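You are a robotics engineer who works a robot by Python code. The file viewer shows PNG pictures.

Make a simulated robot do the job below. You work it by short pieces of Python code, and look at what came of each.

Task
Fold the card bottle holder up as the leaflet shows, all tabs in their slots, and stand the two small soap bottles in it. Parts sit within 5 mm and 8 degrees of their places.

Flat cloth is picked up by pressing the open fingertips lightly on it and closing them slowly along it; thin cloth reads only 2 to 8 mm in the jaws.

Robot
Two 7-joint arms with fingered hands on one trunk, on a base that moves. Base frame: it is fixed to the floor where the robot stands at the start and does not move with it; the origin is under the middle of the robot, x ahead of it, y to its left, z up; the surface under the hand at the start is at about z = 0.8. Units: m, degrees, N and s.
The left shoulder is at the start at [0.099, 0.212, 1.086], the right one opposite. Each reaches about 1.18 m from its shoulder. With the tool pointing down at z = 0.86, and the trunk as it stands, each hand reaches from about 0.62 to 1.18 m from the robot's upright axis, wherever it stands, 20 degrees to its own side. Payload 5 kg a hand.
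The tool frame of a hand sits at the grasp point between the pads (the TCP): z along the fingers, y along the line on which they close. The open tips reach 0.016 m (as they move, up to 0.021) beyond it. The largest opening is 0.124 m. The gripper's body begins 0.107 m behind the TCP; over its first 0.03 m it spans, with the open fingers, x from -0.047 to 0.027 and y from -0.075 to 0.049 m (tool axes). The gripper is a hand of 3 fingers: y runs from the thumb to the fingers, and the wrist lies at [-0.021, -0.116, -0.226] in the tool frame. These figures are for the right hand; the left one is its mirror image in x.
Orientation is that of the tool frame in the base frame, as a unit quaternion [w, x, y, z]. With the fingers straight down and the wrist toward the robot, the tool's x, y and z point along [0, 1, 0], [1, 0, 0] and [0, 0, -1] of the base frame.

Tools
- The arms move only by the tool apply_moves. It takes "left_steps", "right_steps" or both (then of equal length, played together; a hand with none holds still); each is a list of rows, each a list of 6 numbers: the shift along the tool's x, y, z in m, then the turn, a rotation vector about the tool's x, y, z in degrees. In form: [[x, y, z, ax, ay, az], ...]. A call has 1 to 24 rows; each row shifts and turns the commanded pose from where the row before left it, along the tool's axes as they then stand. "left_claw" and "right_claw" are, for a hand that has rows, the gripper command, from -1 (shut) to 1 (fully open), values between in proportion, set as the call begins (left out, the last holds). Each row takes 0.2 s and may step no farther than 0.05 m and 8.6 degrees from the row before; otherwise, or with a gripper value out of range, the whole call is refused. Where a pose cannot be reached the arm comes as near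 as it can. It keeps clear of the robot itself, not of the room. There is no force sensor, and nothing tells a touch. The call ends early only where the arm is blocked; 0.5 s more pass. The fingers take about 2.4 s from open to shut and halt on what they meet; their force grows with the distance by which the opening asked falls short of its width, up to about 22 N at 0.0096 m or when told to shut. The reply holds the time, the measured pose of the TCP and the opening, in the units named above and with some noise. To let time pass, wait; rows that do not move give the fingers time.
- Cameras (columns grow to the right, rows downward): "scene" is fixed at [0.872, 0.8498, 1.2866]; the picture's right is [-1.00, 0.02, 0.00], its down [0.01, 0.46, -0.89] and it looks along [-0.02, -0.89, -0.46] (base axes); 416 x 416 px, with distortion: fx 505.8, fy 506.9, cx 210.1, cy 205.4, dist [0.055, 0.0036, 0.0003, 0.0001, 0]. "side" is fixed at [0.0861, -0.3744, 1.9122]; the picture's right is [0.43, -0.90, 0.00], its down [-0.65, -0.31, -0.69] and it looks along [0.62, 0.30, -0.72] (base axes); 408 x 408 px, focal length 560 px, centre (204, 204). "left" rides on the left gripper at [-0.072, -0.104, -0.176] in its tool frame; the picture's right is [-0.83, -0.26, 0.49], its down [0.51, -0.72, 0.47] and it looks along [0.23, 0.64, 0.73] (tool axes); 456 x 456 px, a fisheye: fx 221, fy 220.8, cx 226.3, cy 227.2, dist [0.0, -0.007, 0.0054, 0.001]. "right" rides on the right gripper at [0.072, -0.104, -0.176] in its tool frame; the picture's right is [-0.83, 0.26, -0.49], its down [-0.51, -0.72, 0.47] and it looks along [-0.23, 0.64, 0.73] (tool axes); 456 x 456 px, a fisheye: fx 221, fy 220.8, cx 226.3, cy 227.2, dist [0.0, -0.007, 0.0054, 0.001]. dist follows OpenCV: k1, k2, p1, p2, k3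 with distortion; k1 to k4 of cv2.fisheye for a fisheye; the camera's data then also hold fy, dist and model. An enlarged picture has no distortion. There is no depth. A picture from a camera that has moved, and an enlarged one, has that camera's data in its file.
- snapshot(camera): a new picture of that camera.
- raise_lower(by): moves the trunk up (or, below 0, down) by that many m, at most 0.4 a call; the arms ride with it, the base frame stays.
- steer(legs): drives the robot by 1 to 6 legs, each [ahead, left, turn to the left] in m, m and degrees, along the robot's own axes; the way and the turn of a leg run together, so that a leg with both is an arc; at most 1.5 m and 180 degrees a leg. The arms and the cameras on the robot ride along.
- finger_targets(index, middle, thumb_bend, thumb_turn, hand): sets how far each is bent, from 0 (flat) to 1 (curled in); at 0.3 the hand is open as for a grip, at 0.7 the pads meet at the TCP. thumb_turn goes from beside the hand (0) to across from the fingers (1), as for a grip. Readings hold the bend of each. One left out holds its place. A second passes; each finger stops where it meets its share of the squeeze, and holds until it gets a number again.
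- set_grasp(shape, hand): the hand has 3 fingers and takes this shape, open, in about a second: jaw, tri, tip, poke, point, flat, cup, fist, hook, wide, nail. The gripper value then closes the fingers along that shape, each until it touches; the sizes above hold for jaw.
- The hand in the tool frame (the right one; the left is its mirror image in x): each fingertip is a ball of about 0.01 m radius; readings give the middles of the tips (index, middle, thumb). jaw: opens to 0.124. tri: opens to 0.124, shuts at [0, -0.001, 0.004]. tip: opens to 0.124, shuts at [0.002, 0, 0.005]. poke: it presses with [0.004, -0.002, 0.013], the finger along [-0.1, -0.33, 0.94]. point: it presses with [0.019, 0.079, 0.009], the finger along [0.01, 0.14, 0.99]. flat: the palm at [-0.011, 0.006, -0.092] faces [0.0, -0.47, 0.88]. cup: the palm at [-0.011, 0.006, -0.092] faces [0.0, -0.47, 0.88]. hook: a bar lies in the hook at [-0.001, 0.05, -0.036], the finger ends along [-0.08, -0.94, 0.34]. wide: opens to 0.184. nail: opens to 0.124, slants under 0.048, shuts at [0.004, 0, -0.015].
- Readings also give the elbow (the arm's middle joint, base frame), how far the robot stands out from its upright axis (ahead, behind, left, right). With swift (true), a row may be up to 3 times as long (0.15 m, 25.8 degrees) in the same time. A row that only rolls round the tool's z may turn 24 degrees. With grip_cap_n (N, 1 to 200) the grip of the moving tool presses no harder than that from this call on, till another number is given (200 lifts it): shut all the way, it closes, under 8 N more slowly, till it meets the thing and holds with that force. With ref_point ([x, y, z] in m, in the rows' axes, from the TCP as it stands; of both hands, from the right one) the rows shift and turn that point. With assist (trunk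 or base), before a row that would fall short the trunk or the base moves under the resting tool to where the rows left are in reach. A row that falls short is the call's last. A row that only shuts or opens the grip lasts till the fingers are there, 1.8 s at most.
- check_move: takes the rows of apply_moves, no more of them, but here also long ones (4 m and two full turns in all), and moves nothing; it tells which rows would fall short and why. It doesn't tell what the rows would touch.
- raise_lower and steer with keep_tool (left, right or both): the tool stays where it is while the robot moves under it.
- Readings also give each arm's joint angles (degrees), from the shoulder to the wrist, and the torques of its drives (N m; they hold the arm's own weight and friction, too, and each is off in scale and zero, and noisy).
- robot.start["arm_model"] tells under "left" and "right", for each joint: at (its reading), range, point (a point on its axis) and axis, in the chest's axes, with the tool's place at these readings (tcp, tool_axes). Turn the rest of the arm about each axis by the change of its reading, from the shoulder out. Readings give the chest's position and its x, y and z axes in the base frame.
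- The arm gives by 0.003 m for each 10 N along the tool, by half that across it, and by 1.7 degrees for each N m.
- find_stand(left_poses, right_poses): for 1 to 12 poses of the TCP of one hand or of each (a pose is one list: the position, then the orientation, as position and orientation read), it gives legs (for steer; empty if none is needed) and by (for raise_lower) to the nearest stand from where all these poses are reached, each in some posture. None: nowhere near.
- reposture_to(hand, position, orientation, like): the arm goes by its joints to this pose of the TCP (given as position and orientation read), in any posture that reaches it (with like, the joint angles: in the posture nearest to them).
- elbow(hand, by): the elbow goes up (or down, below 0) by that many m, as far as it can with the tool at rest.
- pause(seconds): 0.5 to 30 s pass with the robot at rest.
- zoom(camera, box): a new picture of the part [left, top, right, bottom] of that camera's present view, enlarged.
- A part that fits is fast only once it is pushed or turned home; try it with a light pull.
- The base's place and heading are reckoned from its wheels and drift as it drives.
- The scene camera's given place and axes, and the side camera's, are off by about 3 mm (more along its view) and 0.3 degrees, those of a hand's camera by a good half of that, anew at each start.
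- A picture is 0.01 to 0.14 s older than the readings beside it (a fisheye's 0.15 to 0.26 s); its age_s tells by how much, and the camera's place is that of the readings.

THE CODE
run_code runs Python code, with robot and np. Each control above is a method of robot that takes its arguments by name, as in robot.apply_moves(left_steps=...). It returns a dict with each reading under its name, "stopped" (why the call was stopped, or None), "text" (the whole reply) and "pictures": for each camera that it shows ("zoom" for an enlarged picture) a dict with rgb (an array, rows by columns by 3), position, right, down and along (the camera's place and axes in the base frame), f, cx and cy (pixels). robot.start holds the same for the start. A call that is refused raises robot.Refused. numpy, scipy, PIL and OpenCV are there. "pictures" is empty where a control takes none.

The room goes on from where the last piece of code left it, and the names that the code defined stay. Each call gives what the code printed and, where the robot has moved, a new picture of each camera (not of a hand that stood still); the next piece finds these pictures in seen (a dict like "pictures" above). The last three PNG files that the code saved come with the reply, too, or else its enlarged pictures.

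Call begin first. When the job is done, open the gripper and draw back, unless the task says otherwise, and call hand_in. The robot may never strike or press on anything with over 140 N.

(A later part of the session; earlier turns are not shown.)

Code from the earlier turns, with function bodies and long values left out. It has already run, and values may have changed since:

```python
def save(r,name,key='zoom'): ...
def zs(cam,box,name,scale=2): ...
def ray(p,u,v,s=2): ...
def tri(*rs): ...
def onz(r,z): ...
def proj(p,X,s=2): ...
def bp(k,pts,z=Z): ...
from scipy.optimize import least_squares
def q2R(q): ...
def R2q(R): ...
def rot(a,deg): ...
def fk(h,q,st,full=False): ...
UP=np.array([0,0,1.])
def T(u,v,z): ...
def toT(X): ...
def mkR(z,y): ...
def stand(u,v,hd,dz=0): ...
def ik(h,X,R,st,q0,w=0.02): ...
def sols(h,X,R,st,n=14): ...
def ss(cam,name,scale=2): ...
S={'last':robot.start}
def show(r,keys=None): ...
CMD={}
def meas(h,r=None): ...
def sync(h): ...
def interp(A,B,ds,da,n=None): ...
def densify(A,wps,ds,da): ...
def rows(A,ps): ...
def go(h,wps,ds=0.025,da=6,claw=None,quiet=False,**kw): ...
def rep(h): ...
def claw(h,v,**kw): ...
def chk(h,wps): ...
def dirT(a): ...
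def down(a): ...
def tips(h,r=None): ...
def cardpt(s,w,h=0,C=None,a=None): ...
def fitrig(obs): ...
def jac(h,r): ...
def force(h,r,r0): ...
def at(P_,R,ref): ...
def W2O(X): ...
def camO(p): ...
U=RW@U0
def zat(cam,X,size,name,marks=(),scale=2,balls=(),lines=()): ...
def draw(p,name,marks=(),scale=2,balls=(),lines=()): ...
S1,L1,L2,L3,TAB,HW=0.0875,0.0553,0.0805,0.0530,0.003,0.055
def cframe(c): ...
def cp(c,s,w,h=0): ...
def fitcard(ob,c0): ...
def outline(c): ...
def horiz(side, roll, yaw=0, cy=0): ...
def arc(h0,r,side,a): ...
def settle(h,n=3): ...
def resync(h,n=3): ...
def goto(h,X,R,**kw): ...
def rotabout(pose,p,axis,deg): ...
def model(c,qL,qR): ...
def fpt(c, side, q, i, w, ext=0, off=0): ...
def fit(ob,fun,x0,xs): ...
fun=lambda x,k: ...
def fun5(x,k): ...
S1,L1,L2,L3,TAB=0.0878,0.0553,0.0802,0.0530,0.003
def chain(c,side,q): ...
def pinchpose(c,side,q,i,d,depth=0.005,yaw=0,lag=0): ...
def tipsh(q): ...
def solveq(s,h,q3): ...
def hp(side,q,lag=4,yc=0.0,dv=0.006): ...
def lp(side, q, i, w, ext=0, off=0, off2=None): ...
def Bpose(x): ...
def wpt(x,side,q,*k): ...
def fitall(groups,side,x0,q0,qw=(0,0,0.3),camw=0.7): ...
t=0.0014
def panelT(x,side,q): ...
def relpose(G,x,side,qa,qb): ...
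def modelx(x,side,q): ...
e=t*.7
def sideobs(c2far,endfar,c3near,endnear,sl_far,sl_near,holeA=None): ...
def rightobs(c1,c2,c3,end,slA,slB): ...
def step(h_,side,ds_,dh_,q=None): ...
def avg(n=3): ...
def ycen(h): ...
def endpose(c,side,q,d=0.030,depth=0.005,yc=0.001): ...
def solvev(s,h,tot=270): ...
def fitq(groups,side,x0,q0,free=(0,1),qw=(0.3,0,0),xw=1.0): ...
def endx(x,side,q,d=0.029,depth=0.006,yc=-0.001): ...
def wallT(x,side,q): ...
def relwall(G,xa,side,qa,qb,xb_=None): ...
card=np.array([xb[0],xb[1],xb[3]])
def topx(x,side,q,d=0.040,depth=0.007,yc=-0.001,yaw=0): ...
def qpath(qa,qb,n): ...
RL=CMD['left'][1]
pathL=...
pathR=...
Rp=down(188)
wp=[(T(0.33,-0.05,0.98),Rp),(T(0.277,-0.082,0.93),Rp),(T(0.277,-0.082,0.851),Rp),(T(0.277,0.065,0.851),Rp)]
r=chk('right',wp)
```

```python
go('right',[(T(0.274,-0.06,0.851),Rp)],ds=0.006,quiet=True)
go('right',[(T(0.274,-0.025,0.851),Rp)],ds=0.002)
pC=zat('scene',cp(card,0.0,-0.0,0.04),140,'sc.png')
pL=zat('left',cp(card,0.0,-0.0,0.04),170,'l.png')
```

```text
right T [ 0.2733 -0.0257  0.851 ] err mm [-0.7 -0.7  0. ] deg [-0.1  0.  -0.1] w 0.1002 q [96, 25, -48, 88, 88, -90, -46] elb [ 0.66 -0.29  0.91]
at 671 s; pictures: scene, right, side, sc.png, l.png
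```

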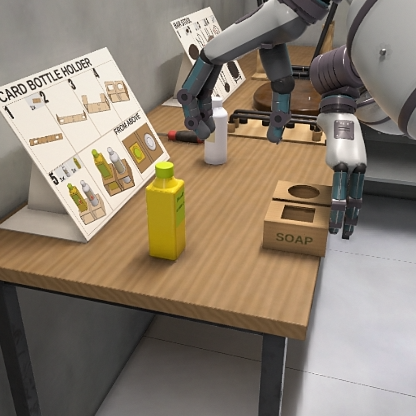

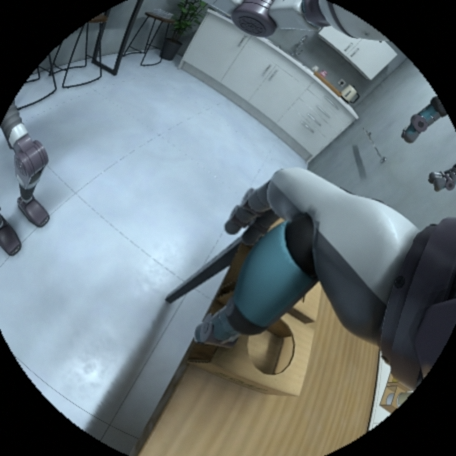

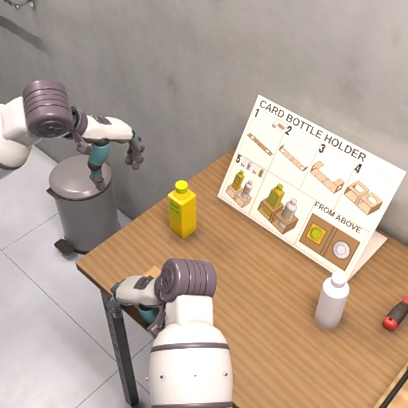

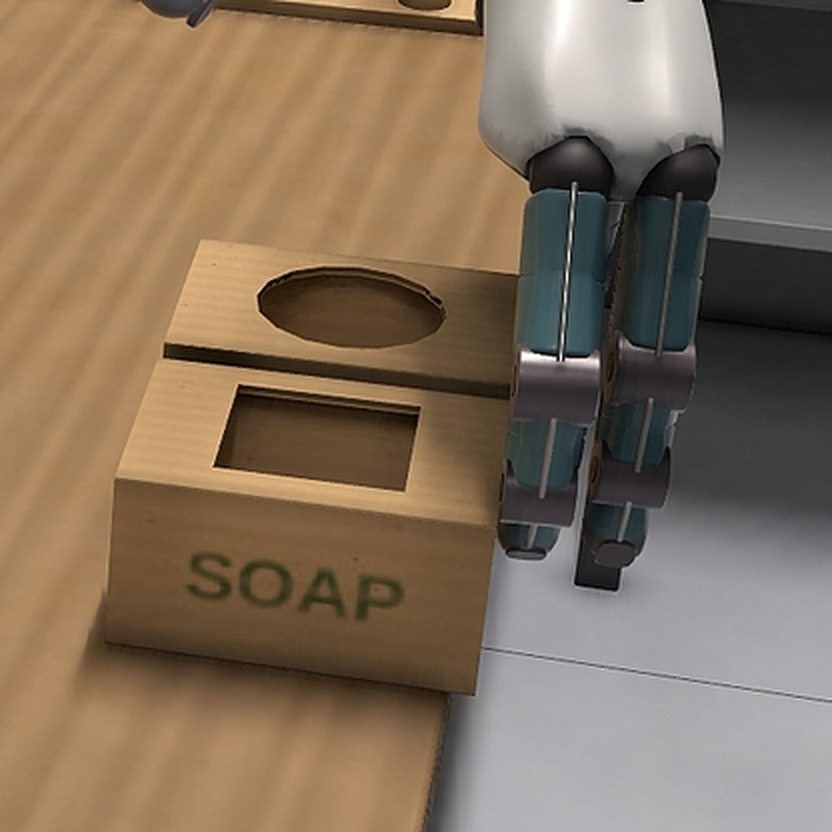

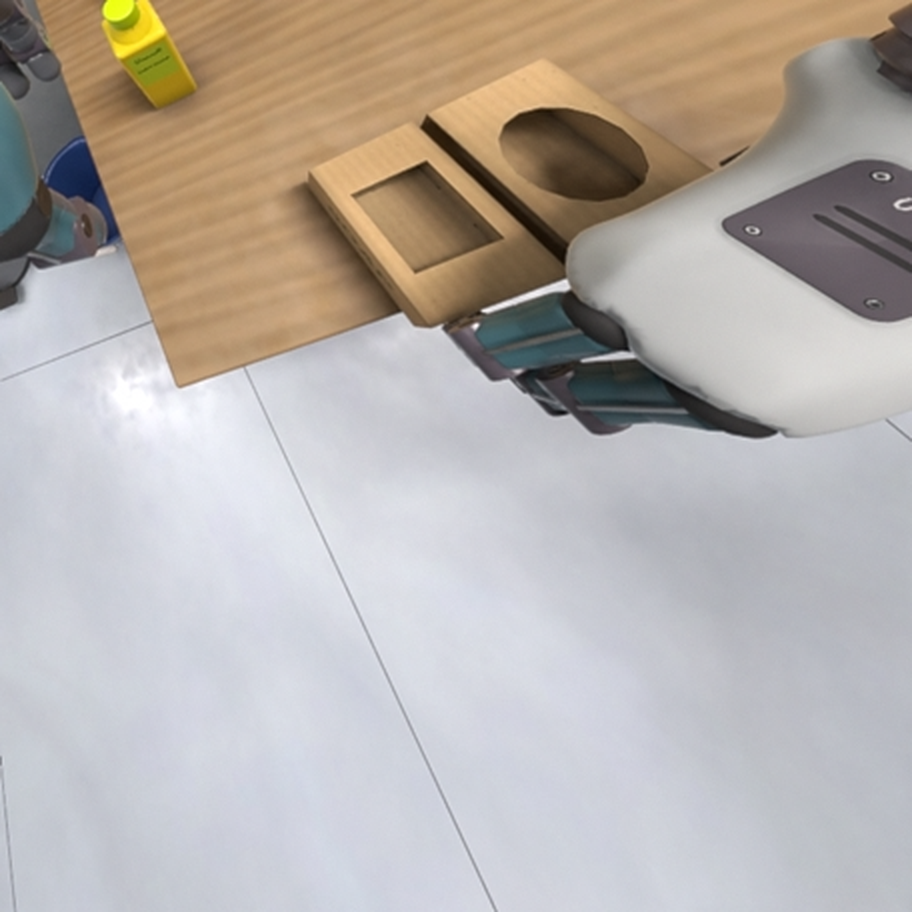

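```python
go('right',[(T(0.274,0.055,0.851),Rp)],ds=0.003)
go('right',[(T(0.274,0.04,0.851),Rp)],ds=0.005,quiet=True)
go('right',[(T(0.274,0.035,0.93),Rp),(T(0.50,0.03,1.02),down(150))],ds=0.025)
card=np.array([0.272,0.13,2.0])
pC=zat('scene',cp(card,0.0,0.0,0.03),110,'sc.png')
pS=zat('side',cp(card,0.0,0,0.03),120,'s.png')
pL=zat('left',cp(card,0.0,0.0,0.04),140,'l.png')
```

```text
right T [0.2734 0.0541 0.8519] err mm [-0.6 -0.9  0.9] deg [-0.1  0.  -0.1] w 0.1002 q [101, 19, -48, 71, 87, -91, -55] elb [ 0.61 -0.26  0.94]
right T [0.5005 0.0286 1.0189] err mm [ 0.5 -1.4 -1.1] deg [-0.2  0.2  0.2] w 0.1002 q [104, 42, -38, 89, 86, -91, -22] elb [ 0.78 -0.34  1.  ]
at 682 s; pictures: scene, right, side, sc.png, s.png, l.png
```

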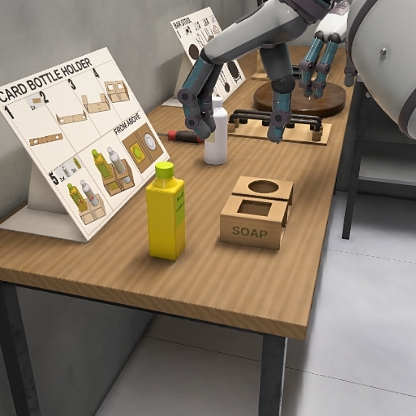

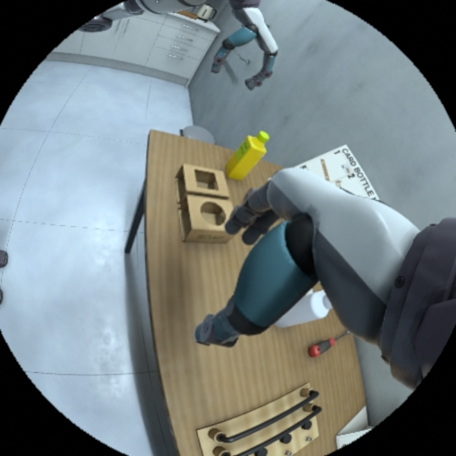

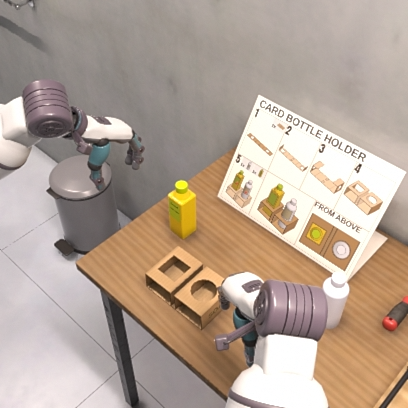

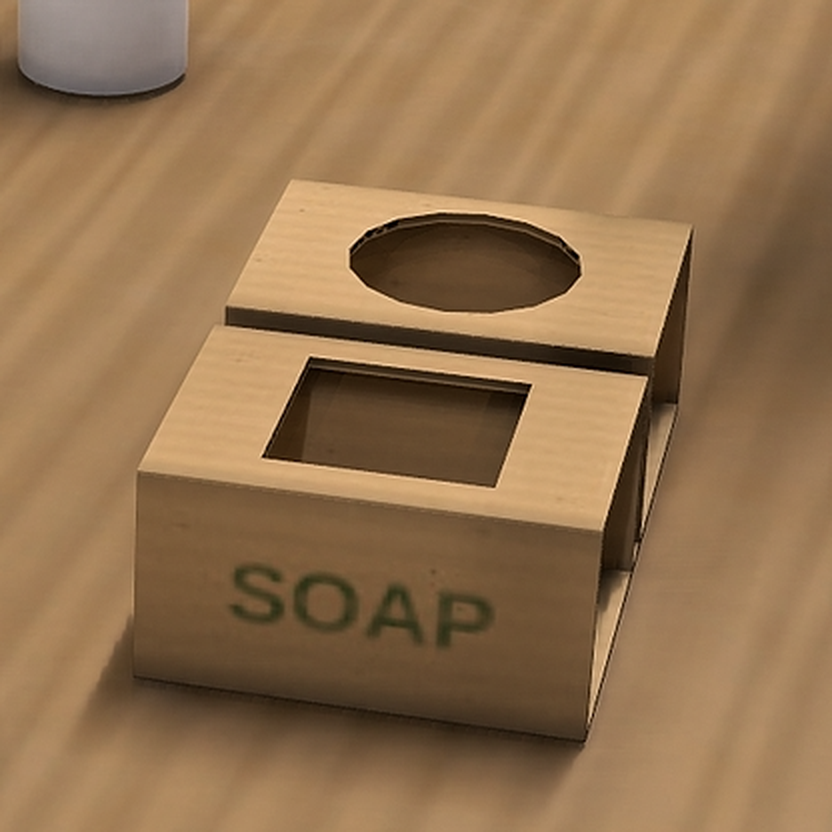

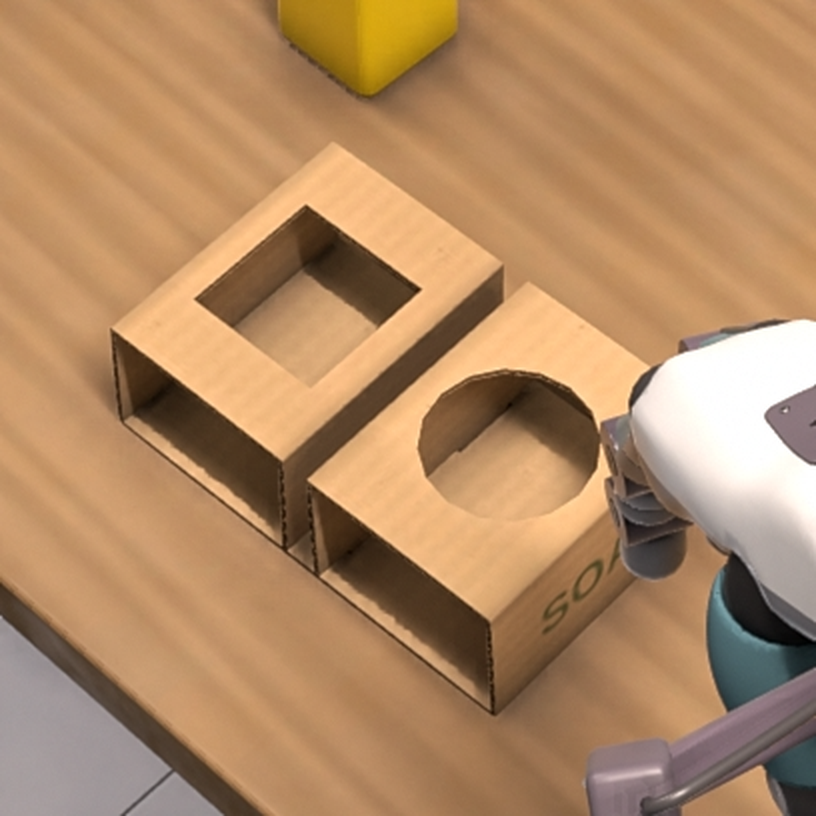

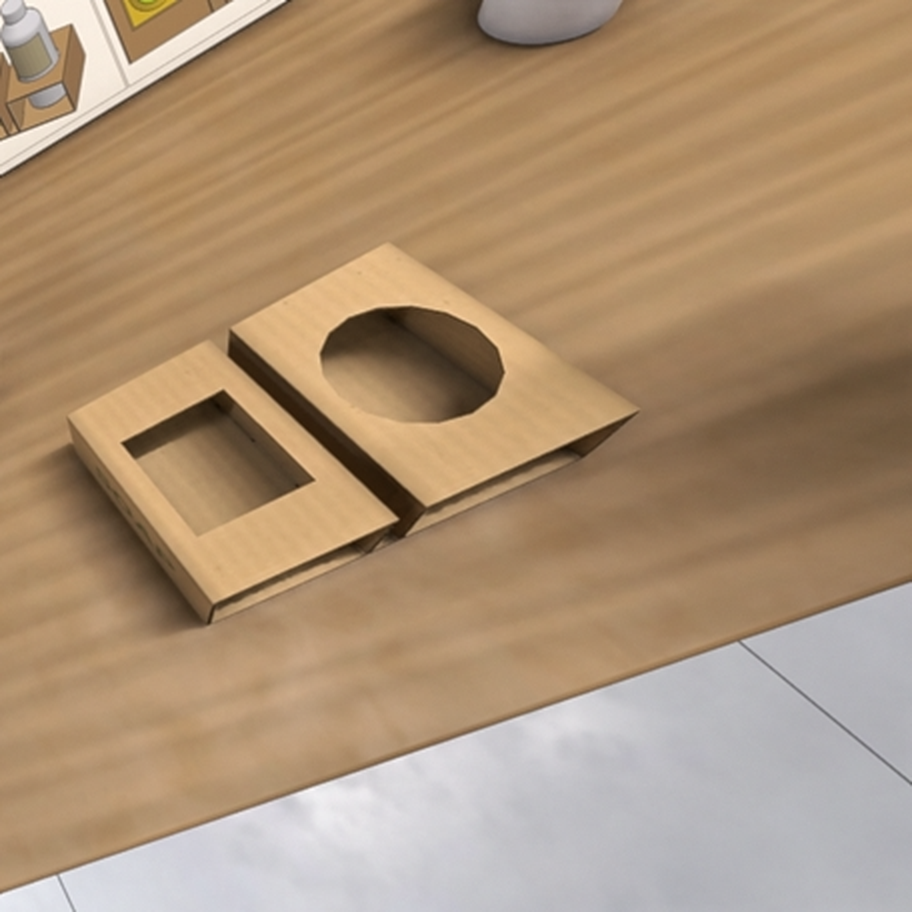

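```python
def fit2(groups,x0,camw=0.7,qw=0.0):
    n=len(groups)
    def f(z):
        o=[]; x=np.r_[z[:4],0,0]
        for gi,(p,ob) in enumerate(groups):
            dc=z[10+3*gi:13+3*gi]
            for px,sd,k in ob:
                a,d=ray(p,*px); o+=list(np.cross(wpt(x,sd,z[4:7] if sd<0 else z[7:10],*k)-a-dc,d)*1000)
        return np.r_[o,z[10:]*1000*camw,(z[4:10]-90)*qw]
    s=least_squares(f,np.r_[x0[:4],[90]*6,np.zeros(3*n)],x_scale=[.001]*3+[.3]+[1]*6+[.001]*3*n)
    m=sum(len(g[1]) for g in groups); z=s.x
    print('base',z[:3].round(4),z[3].round(1),'qL',z[4:7].round(1),tipsh(z[4:7]).round(1),'qR',z[7:10].round(1),tipsh(z[7:10]).round(1),'camoff',(z[10:]*1000).round(1)); print('res',np.linalg.norm(s.fun[:3*m].reshape(-1,3),axis=1).round(1))
    return np.r_[z[:4],0,0],z[4:7],z[7:10]
K=lambda i,w:(i,w*HW,0,e,e)
obC=[((133,678),-1,K(0,1)),((584,742),-1,K(0,-1)),((136,470),-1,K(1,1)),((603,530),-1,K(1,-1)),((217,324),-1,K(2,1)),((648,377),-1,K(2,-1)),((225,307),1,K(2,1)),((654,358),1,K(2,-1)),((291,180),1,K(1,1)),((693,226),1,K(1,-1))]
obS=[((121,420),-1,K(0,-1)),((111,328),-1,K(1,-1)),((334,141),-1,K(1,1)),((283,461),-1,K(2,-1)),((504,265),-1,K(2,1)),((287,548),-1,(3,-HW,0,t)),((309,481),1,K(2,-1)),((528,282),1,K(2,1)),((493,622),1,K(1,-1)),((495,714),1,K(0,-1)),((313,570),1,(3,-HW,0,t))]
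obL=[((68,418),-1,K(1,1)),((214,604),-1,K(1,-1)),((208,625),-1,K(0,-1)),((208,340),-1,K(2,1)),((399,521),-1,K(2,-1)),((229,330),1,K(2,1)),((425,505),1,K(2,-1)),((387,242),1,K(1,1)),((640,411),1,K(1,-1)),((582,459),1,K(0,-1))]
xh,qLf,qRf=fit2([(pC,obC),(pS,obS),(pL,obL)],np.array([0.272,0.13,0.801,2]))
print('holes by left cam')
sq=[(121,444),(224,390),(316,482),(198,535)]
P=np.array([toT(onz(pL,*q_,0.8578)) if False else toT((lambda a,d:a+d*(0.8578-a[2])/d[2])(*ray(pL,*q_))) for q_ in sq]); print(P.round(4),P.mean(0).round(4))
sq=[(194,300),(307,205),(422,290),(310,386)]
P=np.array([toT((lambda a,d:a+d*(0.8578-a[2])/d[2])(*ray(pS,*q_))) for q_ in sq]); print(P.round(4),P.mean(0).round(4))
pY=zat('left',T(0.122,0.258,0.89),120,'l.png')
pYS=zat('side',T(0.122,0.258,0.88),80,'s.png')
pYC=zat('scene',T(0.122,0.258,0.88),120,'sc.png')
```

```text
base [0.2706 0.1289 0.7981] 1.7 qL [91.3 89.1 92.2] [ 8.9 -2.8] qR [91.2 89.5 89.6] [ 6.7 -3.1] camoff [ 1.   0.9 -0.9 -2.3  0.6 -1.1  1.3 -1.4  2. ]
res [0.9 0.8 0.2 0.1 0.7 0.2 0.3 0.1 0.3 1.  0.8 0.4 0.3 0.3 0.3 0.3 0.7 0.1 0.5 1.  0.  0.9 0.6 0.8 0.6 0.7 0.3 1.  0.6 0.9 0.6]
holes by left cam
[[0.1938 0.1507 0.8578]
 [0.2488 0.1524 0.8578]
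 [0.2502 0.097  0.8578]
 [0.1963 0.0967 0.8578]] [0.2223 0.1242 0.8578]
[[0.1981 0.0999 0.8578]
 [0.1966 0.1557 0.8578]
 [0.2519 0.1569 0.8578]
 [0.2527 0.1021 0.8578]] [0.2248 0.1287 0.8578]
at 682 s; pictures: l.png, s.png, sc.png
```

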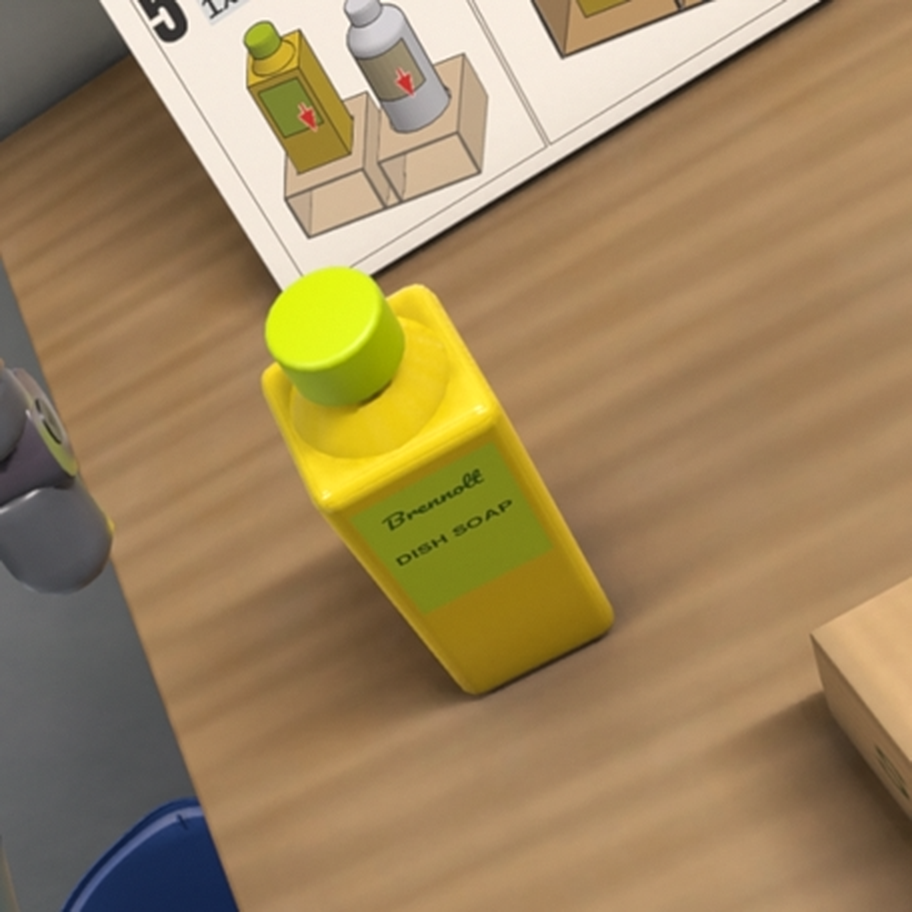

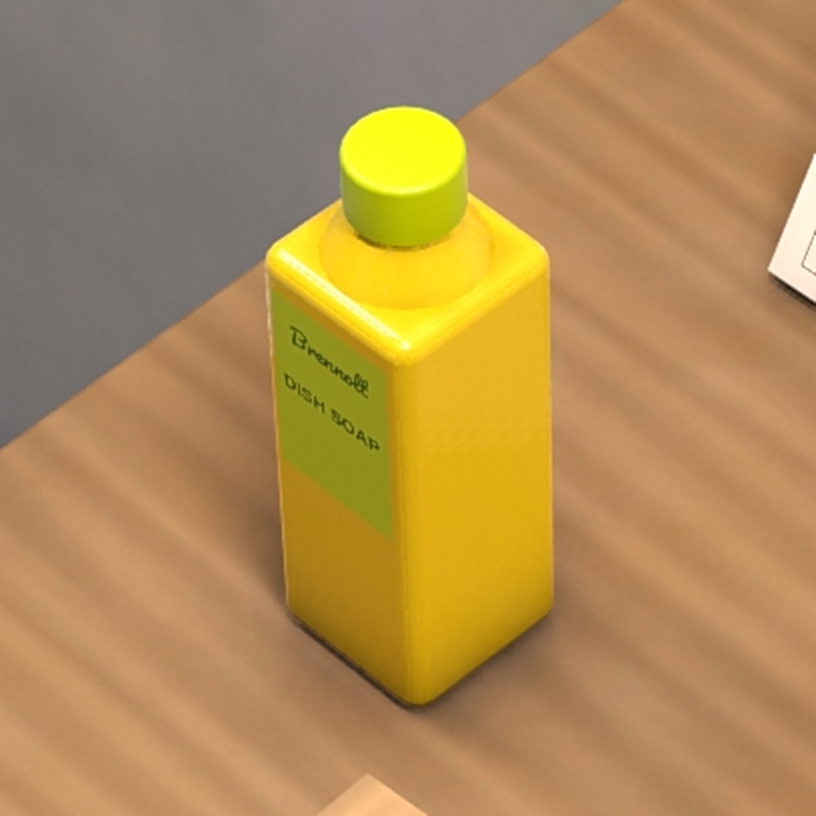

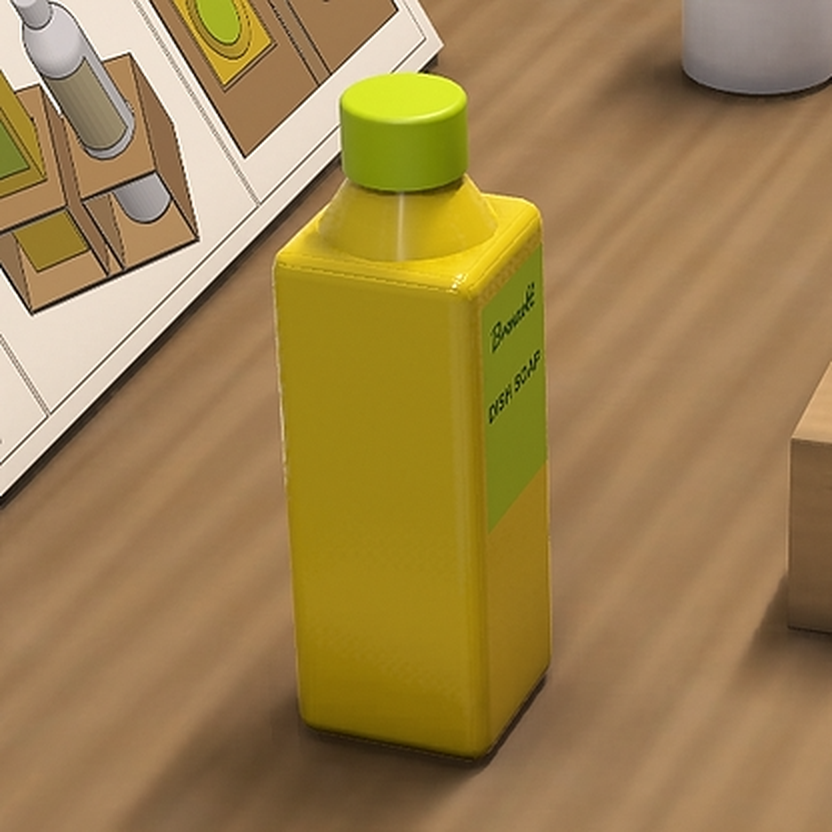

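```python
def trig(obs):
    A=np.zeros((3,3)); b=np.zeros(3)
    for p,px in obs:
        a,d=ray(p,*px); M=np.eye(3)-np.outer(d,d); A+=M; b+=M@a
    X=np.linalg.solve(A,b); 
    return X,[round(float(np.linalg.norm(np.cross(X-ray(p,*px)[0],ray(p,*px)[1]))*1000),1) for p,px in obs]
def pz(p,px,z):
    a,d=ray(p,*px); return a+d*(z-a[2])/d[2]
cap,rs=trig([(pY,(323,316)),(pYS,(403,148)),(pYC,(404,96))]); print(toT(cap).round(4),rs)
A,rs=trig([(pY,(422,614)),(pYS,(281,461)),(pYC,(488,532))]); print(toT(A).round(4),rs)
B,rs=trig([(pY,(553,548)),(pYS,(391,538)),(pYC,(548,459))]); print(toT(B).round(4),rs)
d=toT(B)-toT(A); print('yaw',np.degrees(np.arctan2(d[1],d[0])),np.linalg.norm(d))
for p,a,b in[(pY,(422,614),(553,548)),(pYS,(281,461),(391,538))]:
    d=toT(pz(p,b,A[2]))-toT(pz(p,a,A[2])); print(np.degrees(np.arctan2(d[1],d[0])))
d=toT(pz(pY,(600,634),0.7995))-toT(pz(pY,(485,692),0.7995)); print(np.degrees(np.arctan2(d[1],d[0])))
d=toT(pz(pYC,(470,756),0.7995))-toT(pz(pYC,(320,732),0.7995)); print(np.degrees(np.arctan2(d[1],d[0]))+90)
print('left cam cap on z',toT(pz(pY,(323,316),cap[2])).round(4))
```

```text
[0.1204 0.2586 0.9662] [1.9, 2.6, 0.9]
[0.0993 0.2328 0.8644] [1.6, 1.6, 0.5]
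[0.1386 0.2318 0.8647] [1.8, 2.5, 0.9]
yaw -1.4858243814918082 0.03927158990938396
-2.25408860738877
1.1106096664026137
-1.1688373573175523
0.9225728311937331
left cam cap on z [0.12   0.2562 0.9662]
at 682 s; pictures: none, as the robot has not moved
```

```python
YB=np.array([0.1203,0.2575]); RY=down(89.7)
hole=wpt(xh,-1,qLf,2,0,-L2/2); print(toT(hole))
wp=[(T(YB[0],YB[1]-0.02,1.03),RY),(T(YB[0],YB[1]+0.001,1.0),RY),(T(YB[0],YB[1]+0.001,0.913),RY),(T(YB[0],YB[1],1.0),RY),(T(0.224,0.128,1.0),down(91.7)),(T(0.224,0.128,0.916),down(91.7))]
r=chk('left',wp)
claw('left',0.45)
go('left',wp[:1],ds=0.025); goto('left',*wp[1])
sh=-UP*(1.0-0.913)
pY=zat('left',T(YB[0],YB[1],0.92),200,'l.png',balls=[b+sh for b in tips('left')])
pYS=zat('side',T(0.122,0.258,0.95),120,'s.png',balls=[b+sh for b in tips('left')])
pYC=zat('scene',T(0.122,0.258,0.93),160,'sc.png',balls=[b+sh for b in tips('left')])
```

```text
[0.2242 0.1275 0.8531]
every row is in reach
left fingertips at the last pose, as now bent (base frame): [[0.816, 0.004, 0.913], [0.823, 0.026, 0.913], [0.728, 0.039, 0.913]]
left w 0.0903 [0.41, 0.41, 0.41, 0.99] [[-0.0084, 0.0547, 0.0054], [0.0149, 0.0543, 0.005], [-0.0001, -0.0561, 0.0038]] None
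left T [0.1179 0.2364 1.0326] err mm [-2.4 -1.1  2.6] deg [-0.1 -0.1 -0.5] w 0.0901 q [119, 23, -55, 62, 49, -84, 30] elb [-0.1  -0.24  1.08]
left T [0.1206 0.2579 1.0009] err mm [ 0.3 -0.6  0.9] deg [0.  0.2 0.3] w 0.0901 q [118, 21, -56, 58, 48, -80, 28] elb [-0.08 -0.23  1.07]
at 687 s; pictures: scene, left, side, l.png, s.png, sc.png
```

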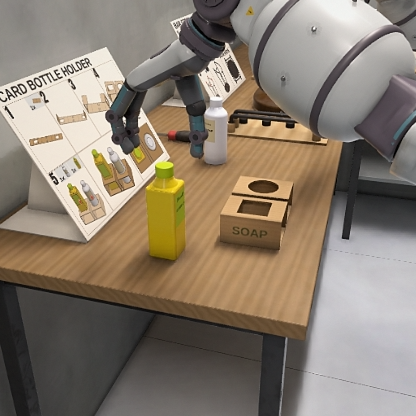

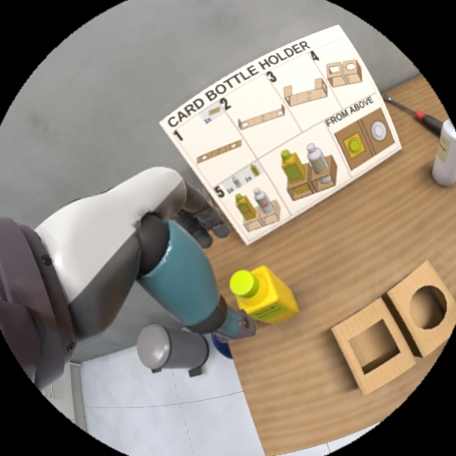

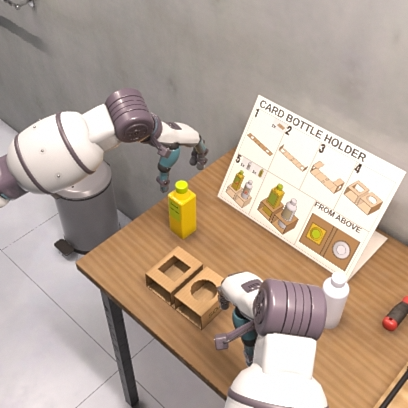

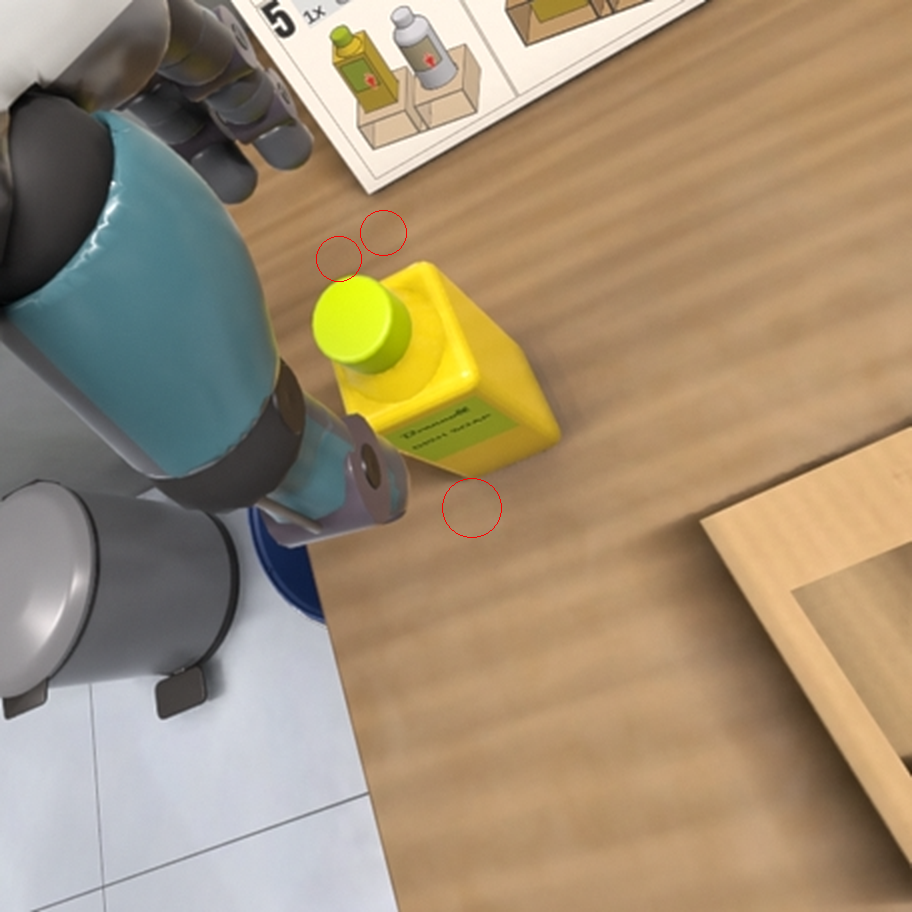

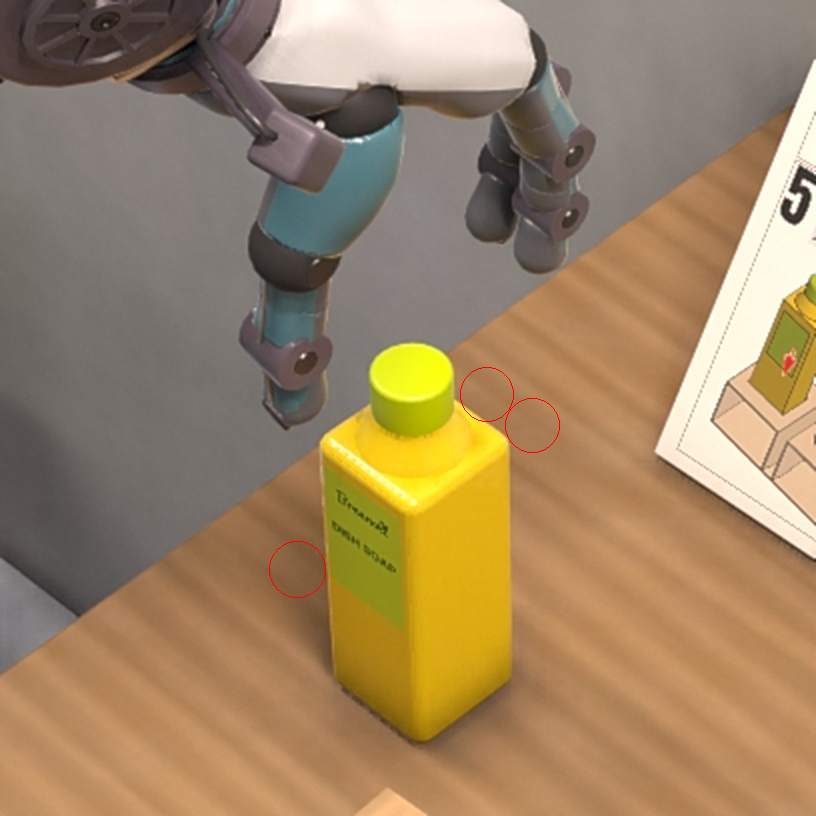

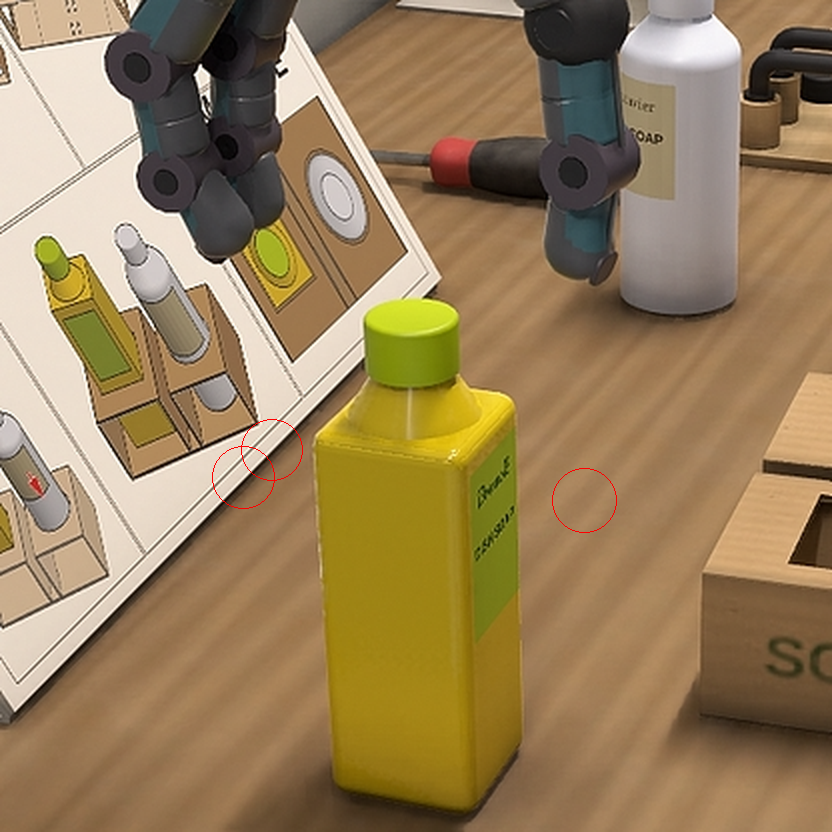

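```python
go('left',[(T(YB[0]+0.0015,YB[1]+0.001,0.913),RY)],ds=0.012)
claw('left',0.0)
claw('left',-1,grip_cap_n=6)
robot.pause(seconds=0.8)
claw('left',-1,grip_cap_n=200)
S['last']=robot.pause(seconds=0.5); rep('left')
pY=zat('left',T(YB[0],YB[1],0.87),200,'l.png')
pYC=zat('scene',T(0.122,0.258,0.90),160,'sc.png')
```

```text
left T [0.1224 0.2585 0.9119] err mm [ 0.6  0.  -1.1] deg [-0.   0.   0.3] w 0.0901 q [112, 22, -58, 60, 46, -74, 30] elb [-0.09 -0.24  1.03]
left w 0.0622 [0.5, 0.5, 0.5, 1.0] [[-0.0078, 0.0401, 0.0051], [0.0155, 0.0407, 0.0056], [0.0002, -0.0413, 0.0032]] None
left w 0.0481 [0.56, 0.56, 0.53, 1.0] [[-0.008, 0.0315, 0.0057], [0.0151, 0.0317, 0.0054], [-0.0001, -0.0373, 0.0029]] None
left w 0.0445 [0.57, 0.57, 0.56, 1.0] [[-0.0093, 0.0303, 0.0049], [0.016, 0.0308, 0.0049], [0.0005, -0.035, 0.0035]] None
left T [0.1227 0.2584 0.9123] err mm [ 0.9 -0.1 -0.7] deg [0.  0.2 0.3] w 0.0435 q [112, 22, -58, 60, 46, -74, 30] elb [-0.09 -0.24  1.03]
at 694 s; pictures: scene, left, side, l.png, sc.png
```

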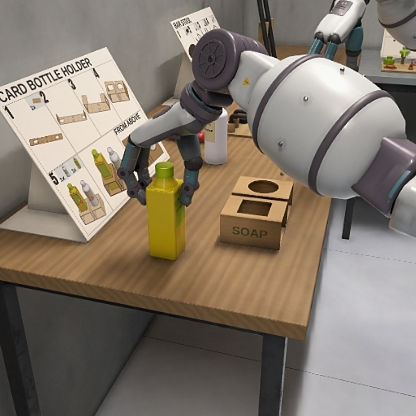

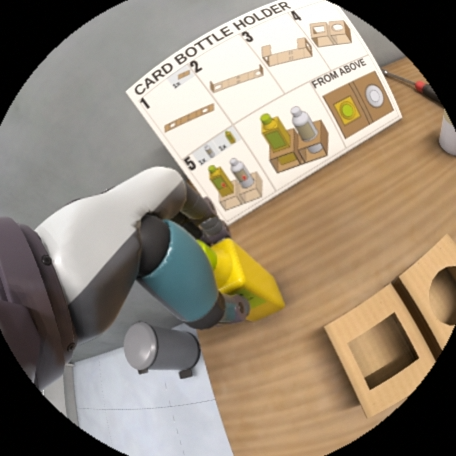

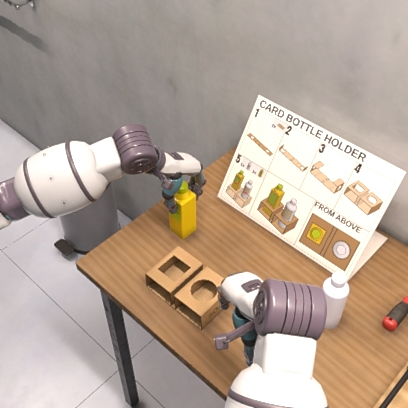

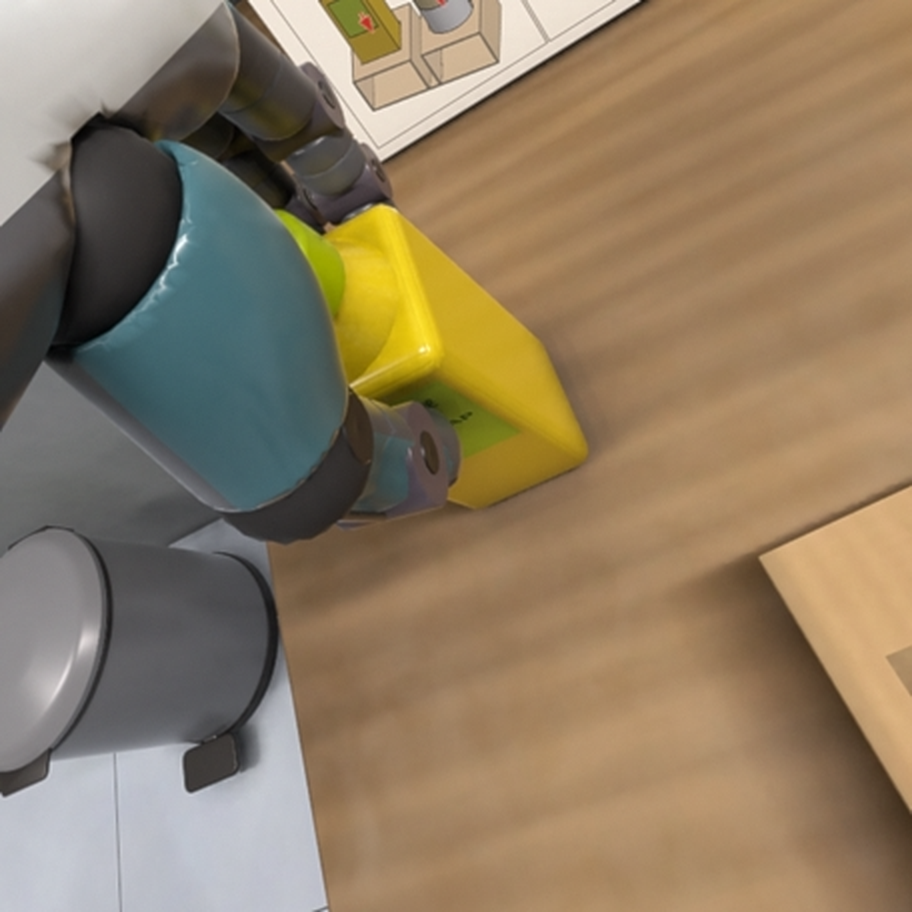

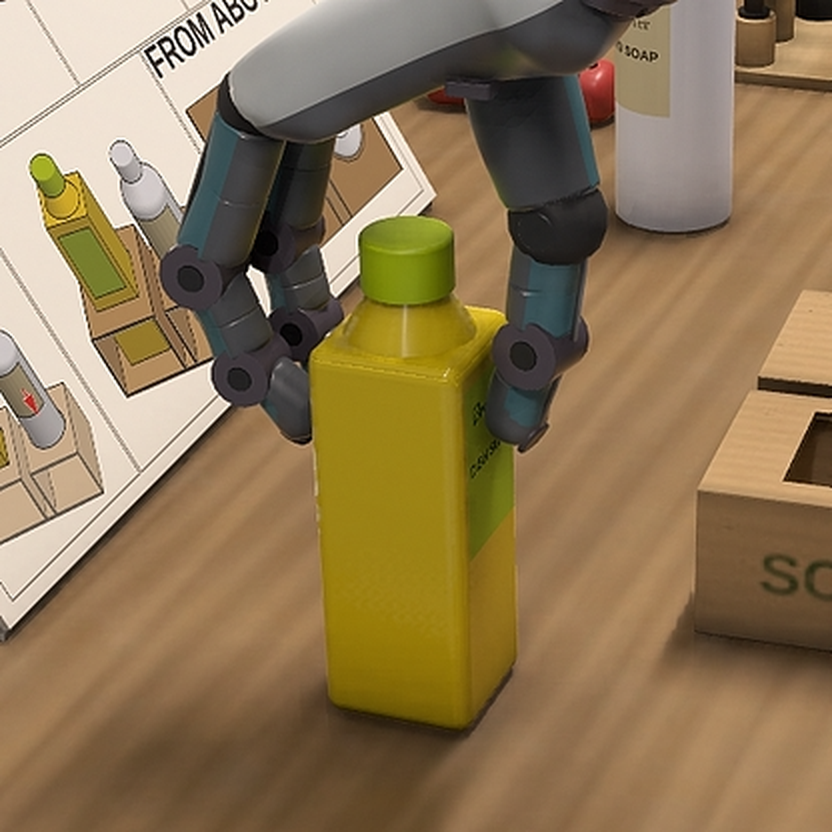

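```python
X,R=CMD['left']
off=toT(meas('left')[0])[:2]-YB; print(off)
Rh_=rot(UP,2.2)@R
Ht=T(0.2237+off[0],0.127+off[1]+0.001,0)
go('left',[(X+UP*0.01,R)],ds=0.004,quiet=True)
go('left',[(X+UP*0.085,R)],ds=0.012,quiet=True)
go('left',[(Ht+UP*0.998,Rh_)],ds=0.012,quiet=True)
go('left',[(Ht+UP*0.981,Rh_)],ds=0.006,quiet=True)
S['last']=robot.pause(seconds=0.8); rep('left')
pY=zat('left',T(0.224,0.127,0.87),130,'l.png')
pYS=zat('side',T(0.224,0.127,0.88),90,'s.png')
pYC=zat('scene',T(0.224,0.127,0.90),130,'sc.png')
```

```text
[0.0024 0.0009]
left T [0.2274 0.1294 0.9804] err mm [ 1.3  0.5 -0.6] deg [0.  0.2 0.5] w 0.0432 q [112, 24, -58, 86, 44, -93, 50] elb [-0.11 -0.24  1.03]
at 703 s; pictures: scene, left, side, l.png, s.png, sc.png
```

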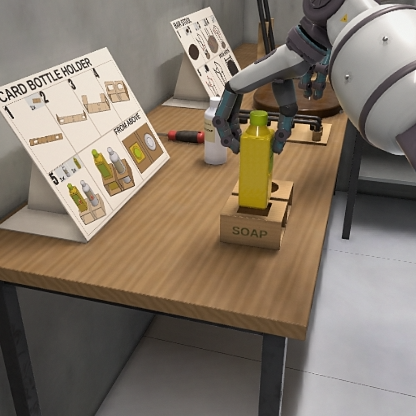

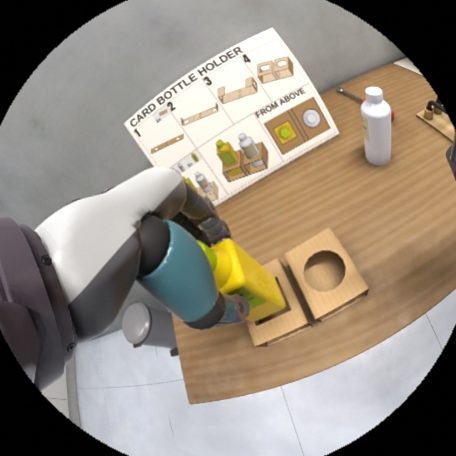

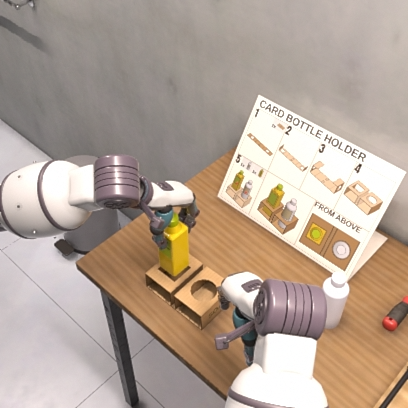

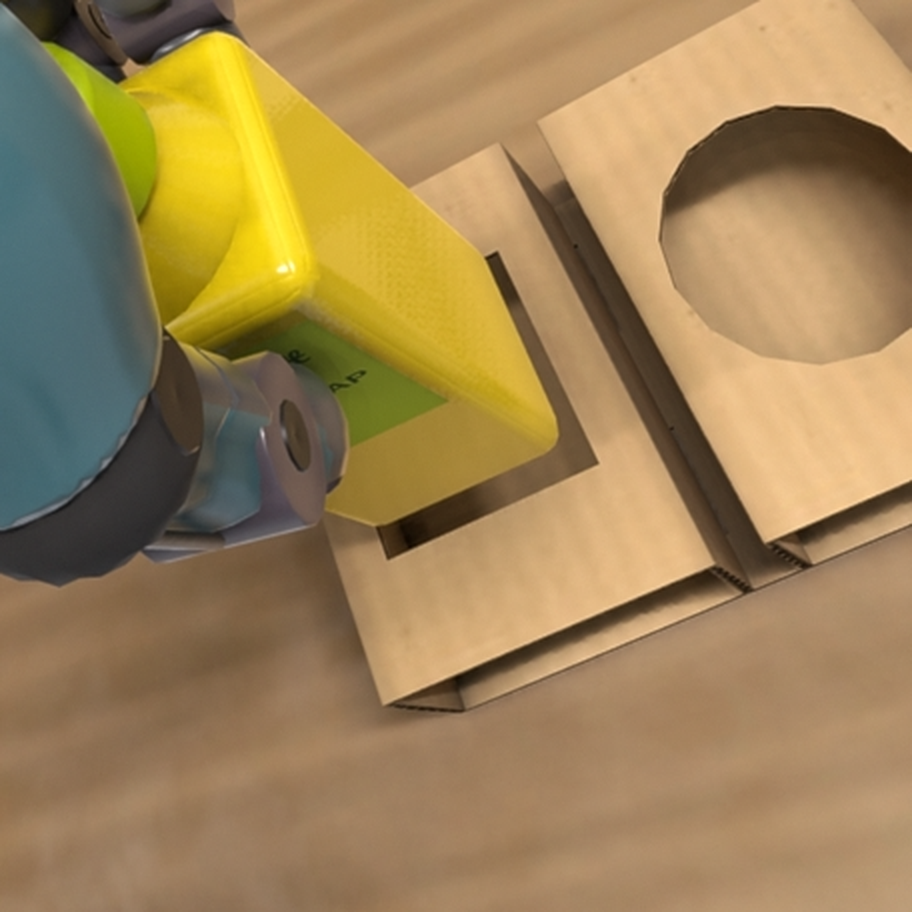

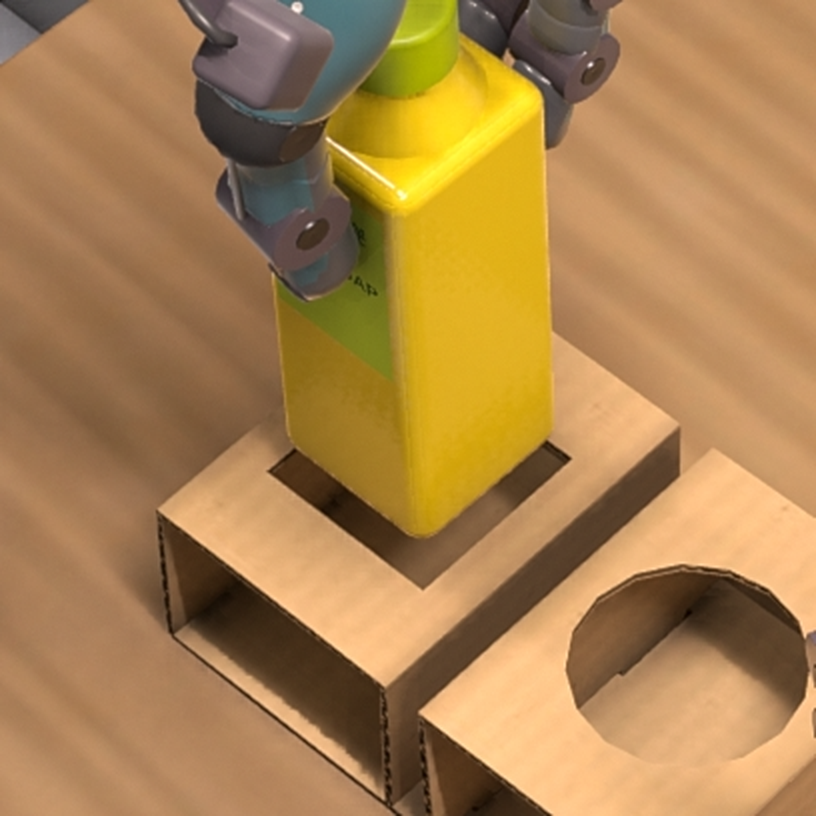

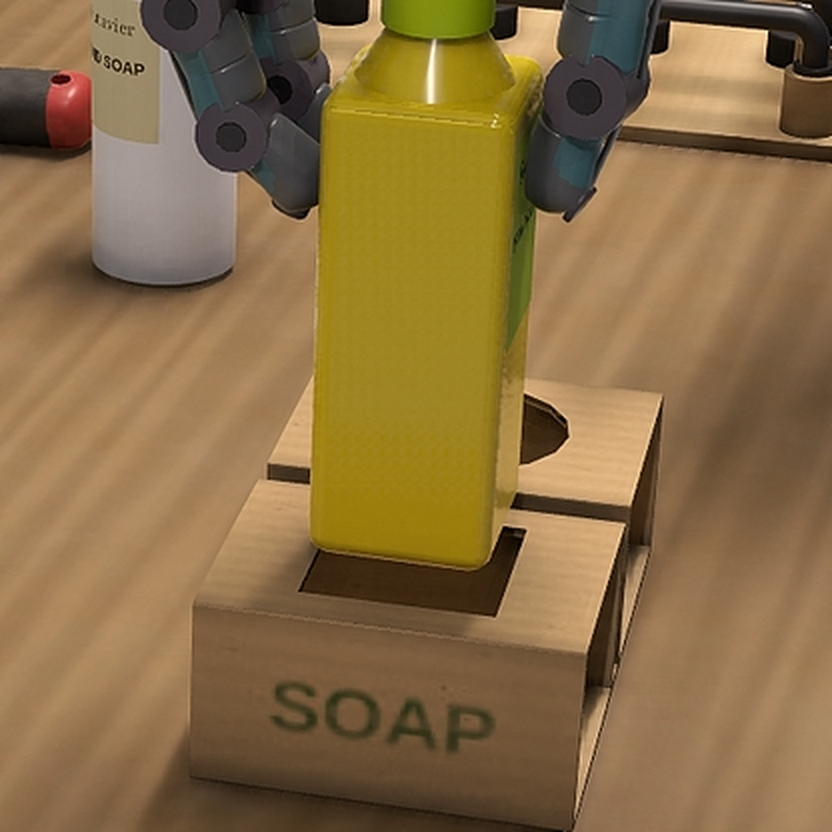

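```python
ZT=0.8565
def holec(p,obs):
    # obs: pixel, (su,sv) signs
    a=dirT(1.7); b=dirT(91.7)
    return np.mean([pz(p,px,ZT)-a*su*0.02775-b*sv*0.02775 for px,(su,sv) in obs],0)
def boxl(C,zb,hw=0.025,yaw=1.7,h=0.13):
    a=dirT(yaw); b=dirT(90+yaw); C=np.array([C[0],C[1],zb]); r=hw-0.0012
    P=[C+a*su*hw+b*sv*hw for su,sv in((-1,-1),(1,-1),(1,1),(-1,1))]
    Q=[C+a*su*r+b*sv*r for su,sv in((-1,-1),(1,-1),(1,1),(-1,1))]
    return [(P[i],P[(i+1)%4]) for i in range(4)]+[(q_,q_+UP*h) for q_ in Q]
zb=ZT+(0.9804-0.9123)-0.0583+0.001
for p,obs,nm in[(pY,[((387,559),(-1,-1)),((599,463),(1,-1)),((498,250),(1,1))],'l.png'),(pYS,[((266,472),(-1,-1)),((424,589),(1,-1)),((572,458),(1,1))],'s.png'),(pYC,[((298,592),(-1,1)),((497,617),(-1,-1)),((527,529),(1,-1))],'sc.png')]:
    C=holec(p,obs); print(toT(C).round(4)); draw(p,nm,lines=boxl(C,zb))
```

```text
[0.2227 0.1264 0.8565]
[0.224  0.1293 0.8565]
[0.2235 0.1263 0.8565]
at 703 s; pictures: l.png, s.png, sc.png
```

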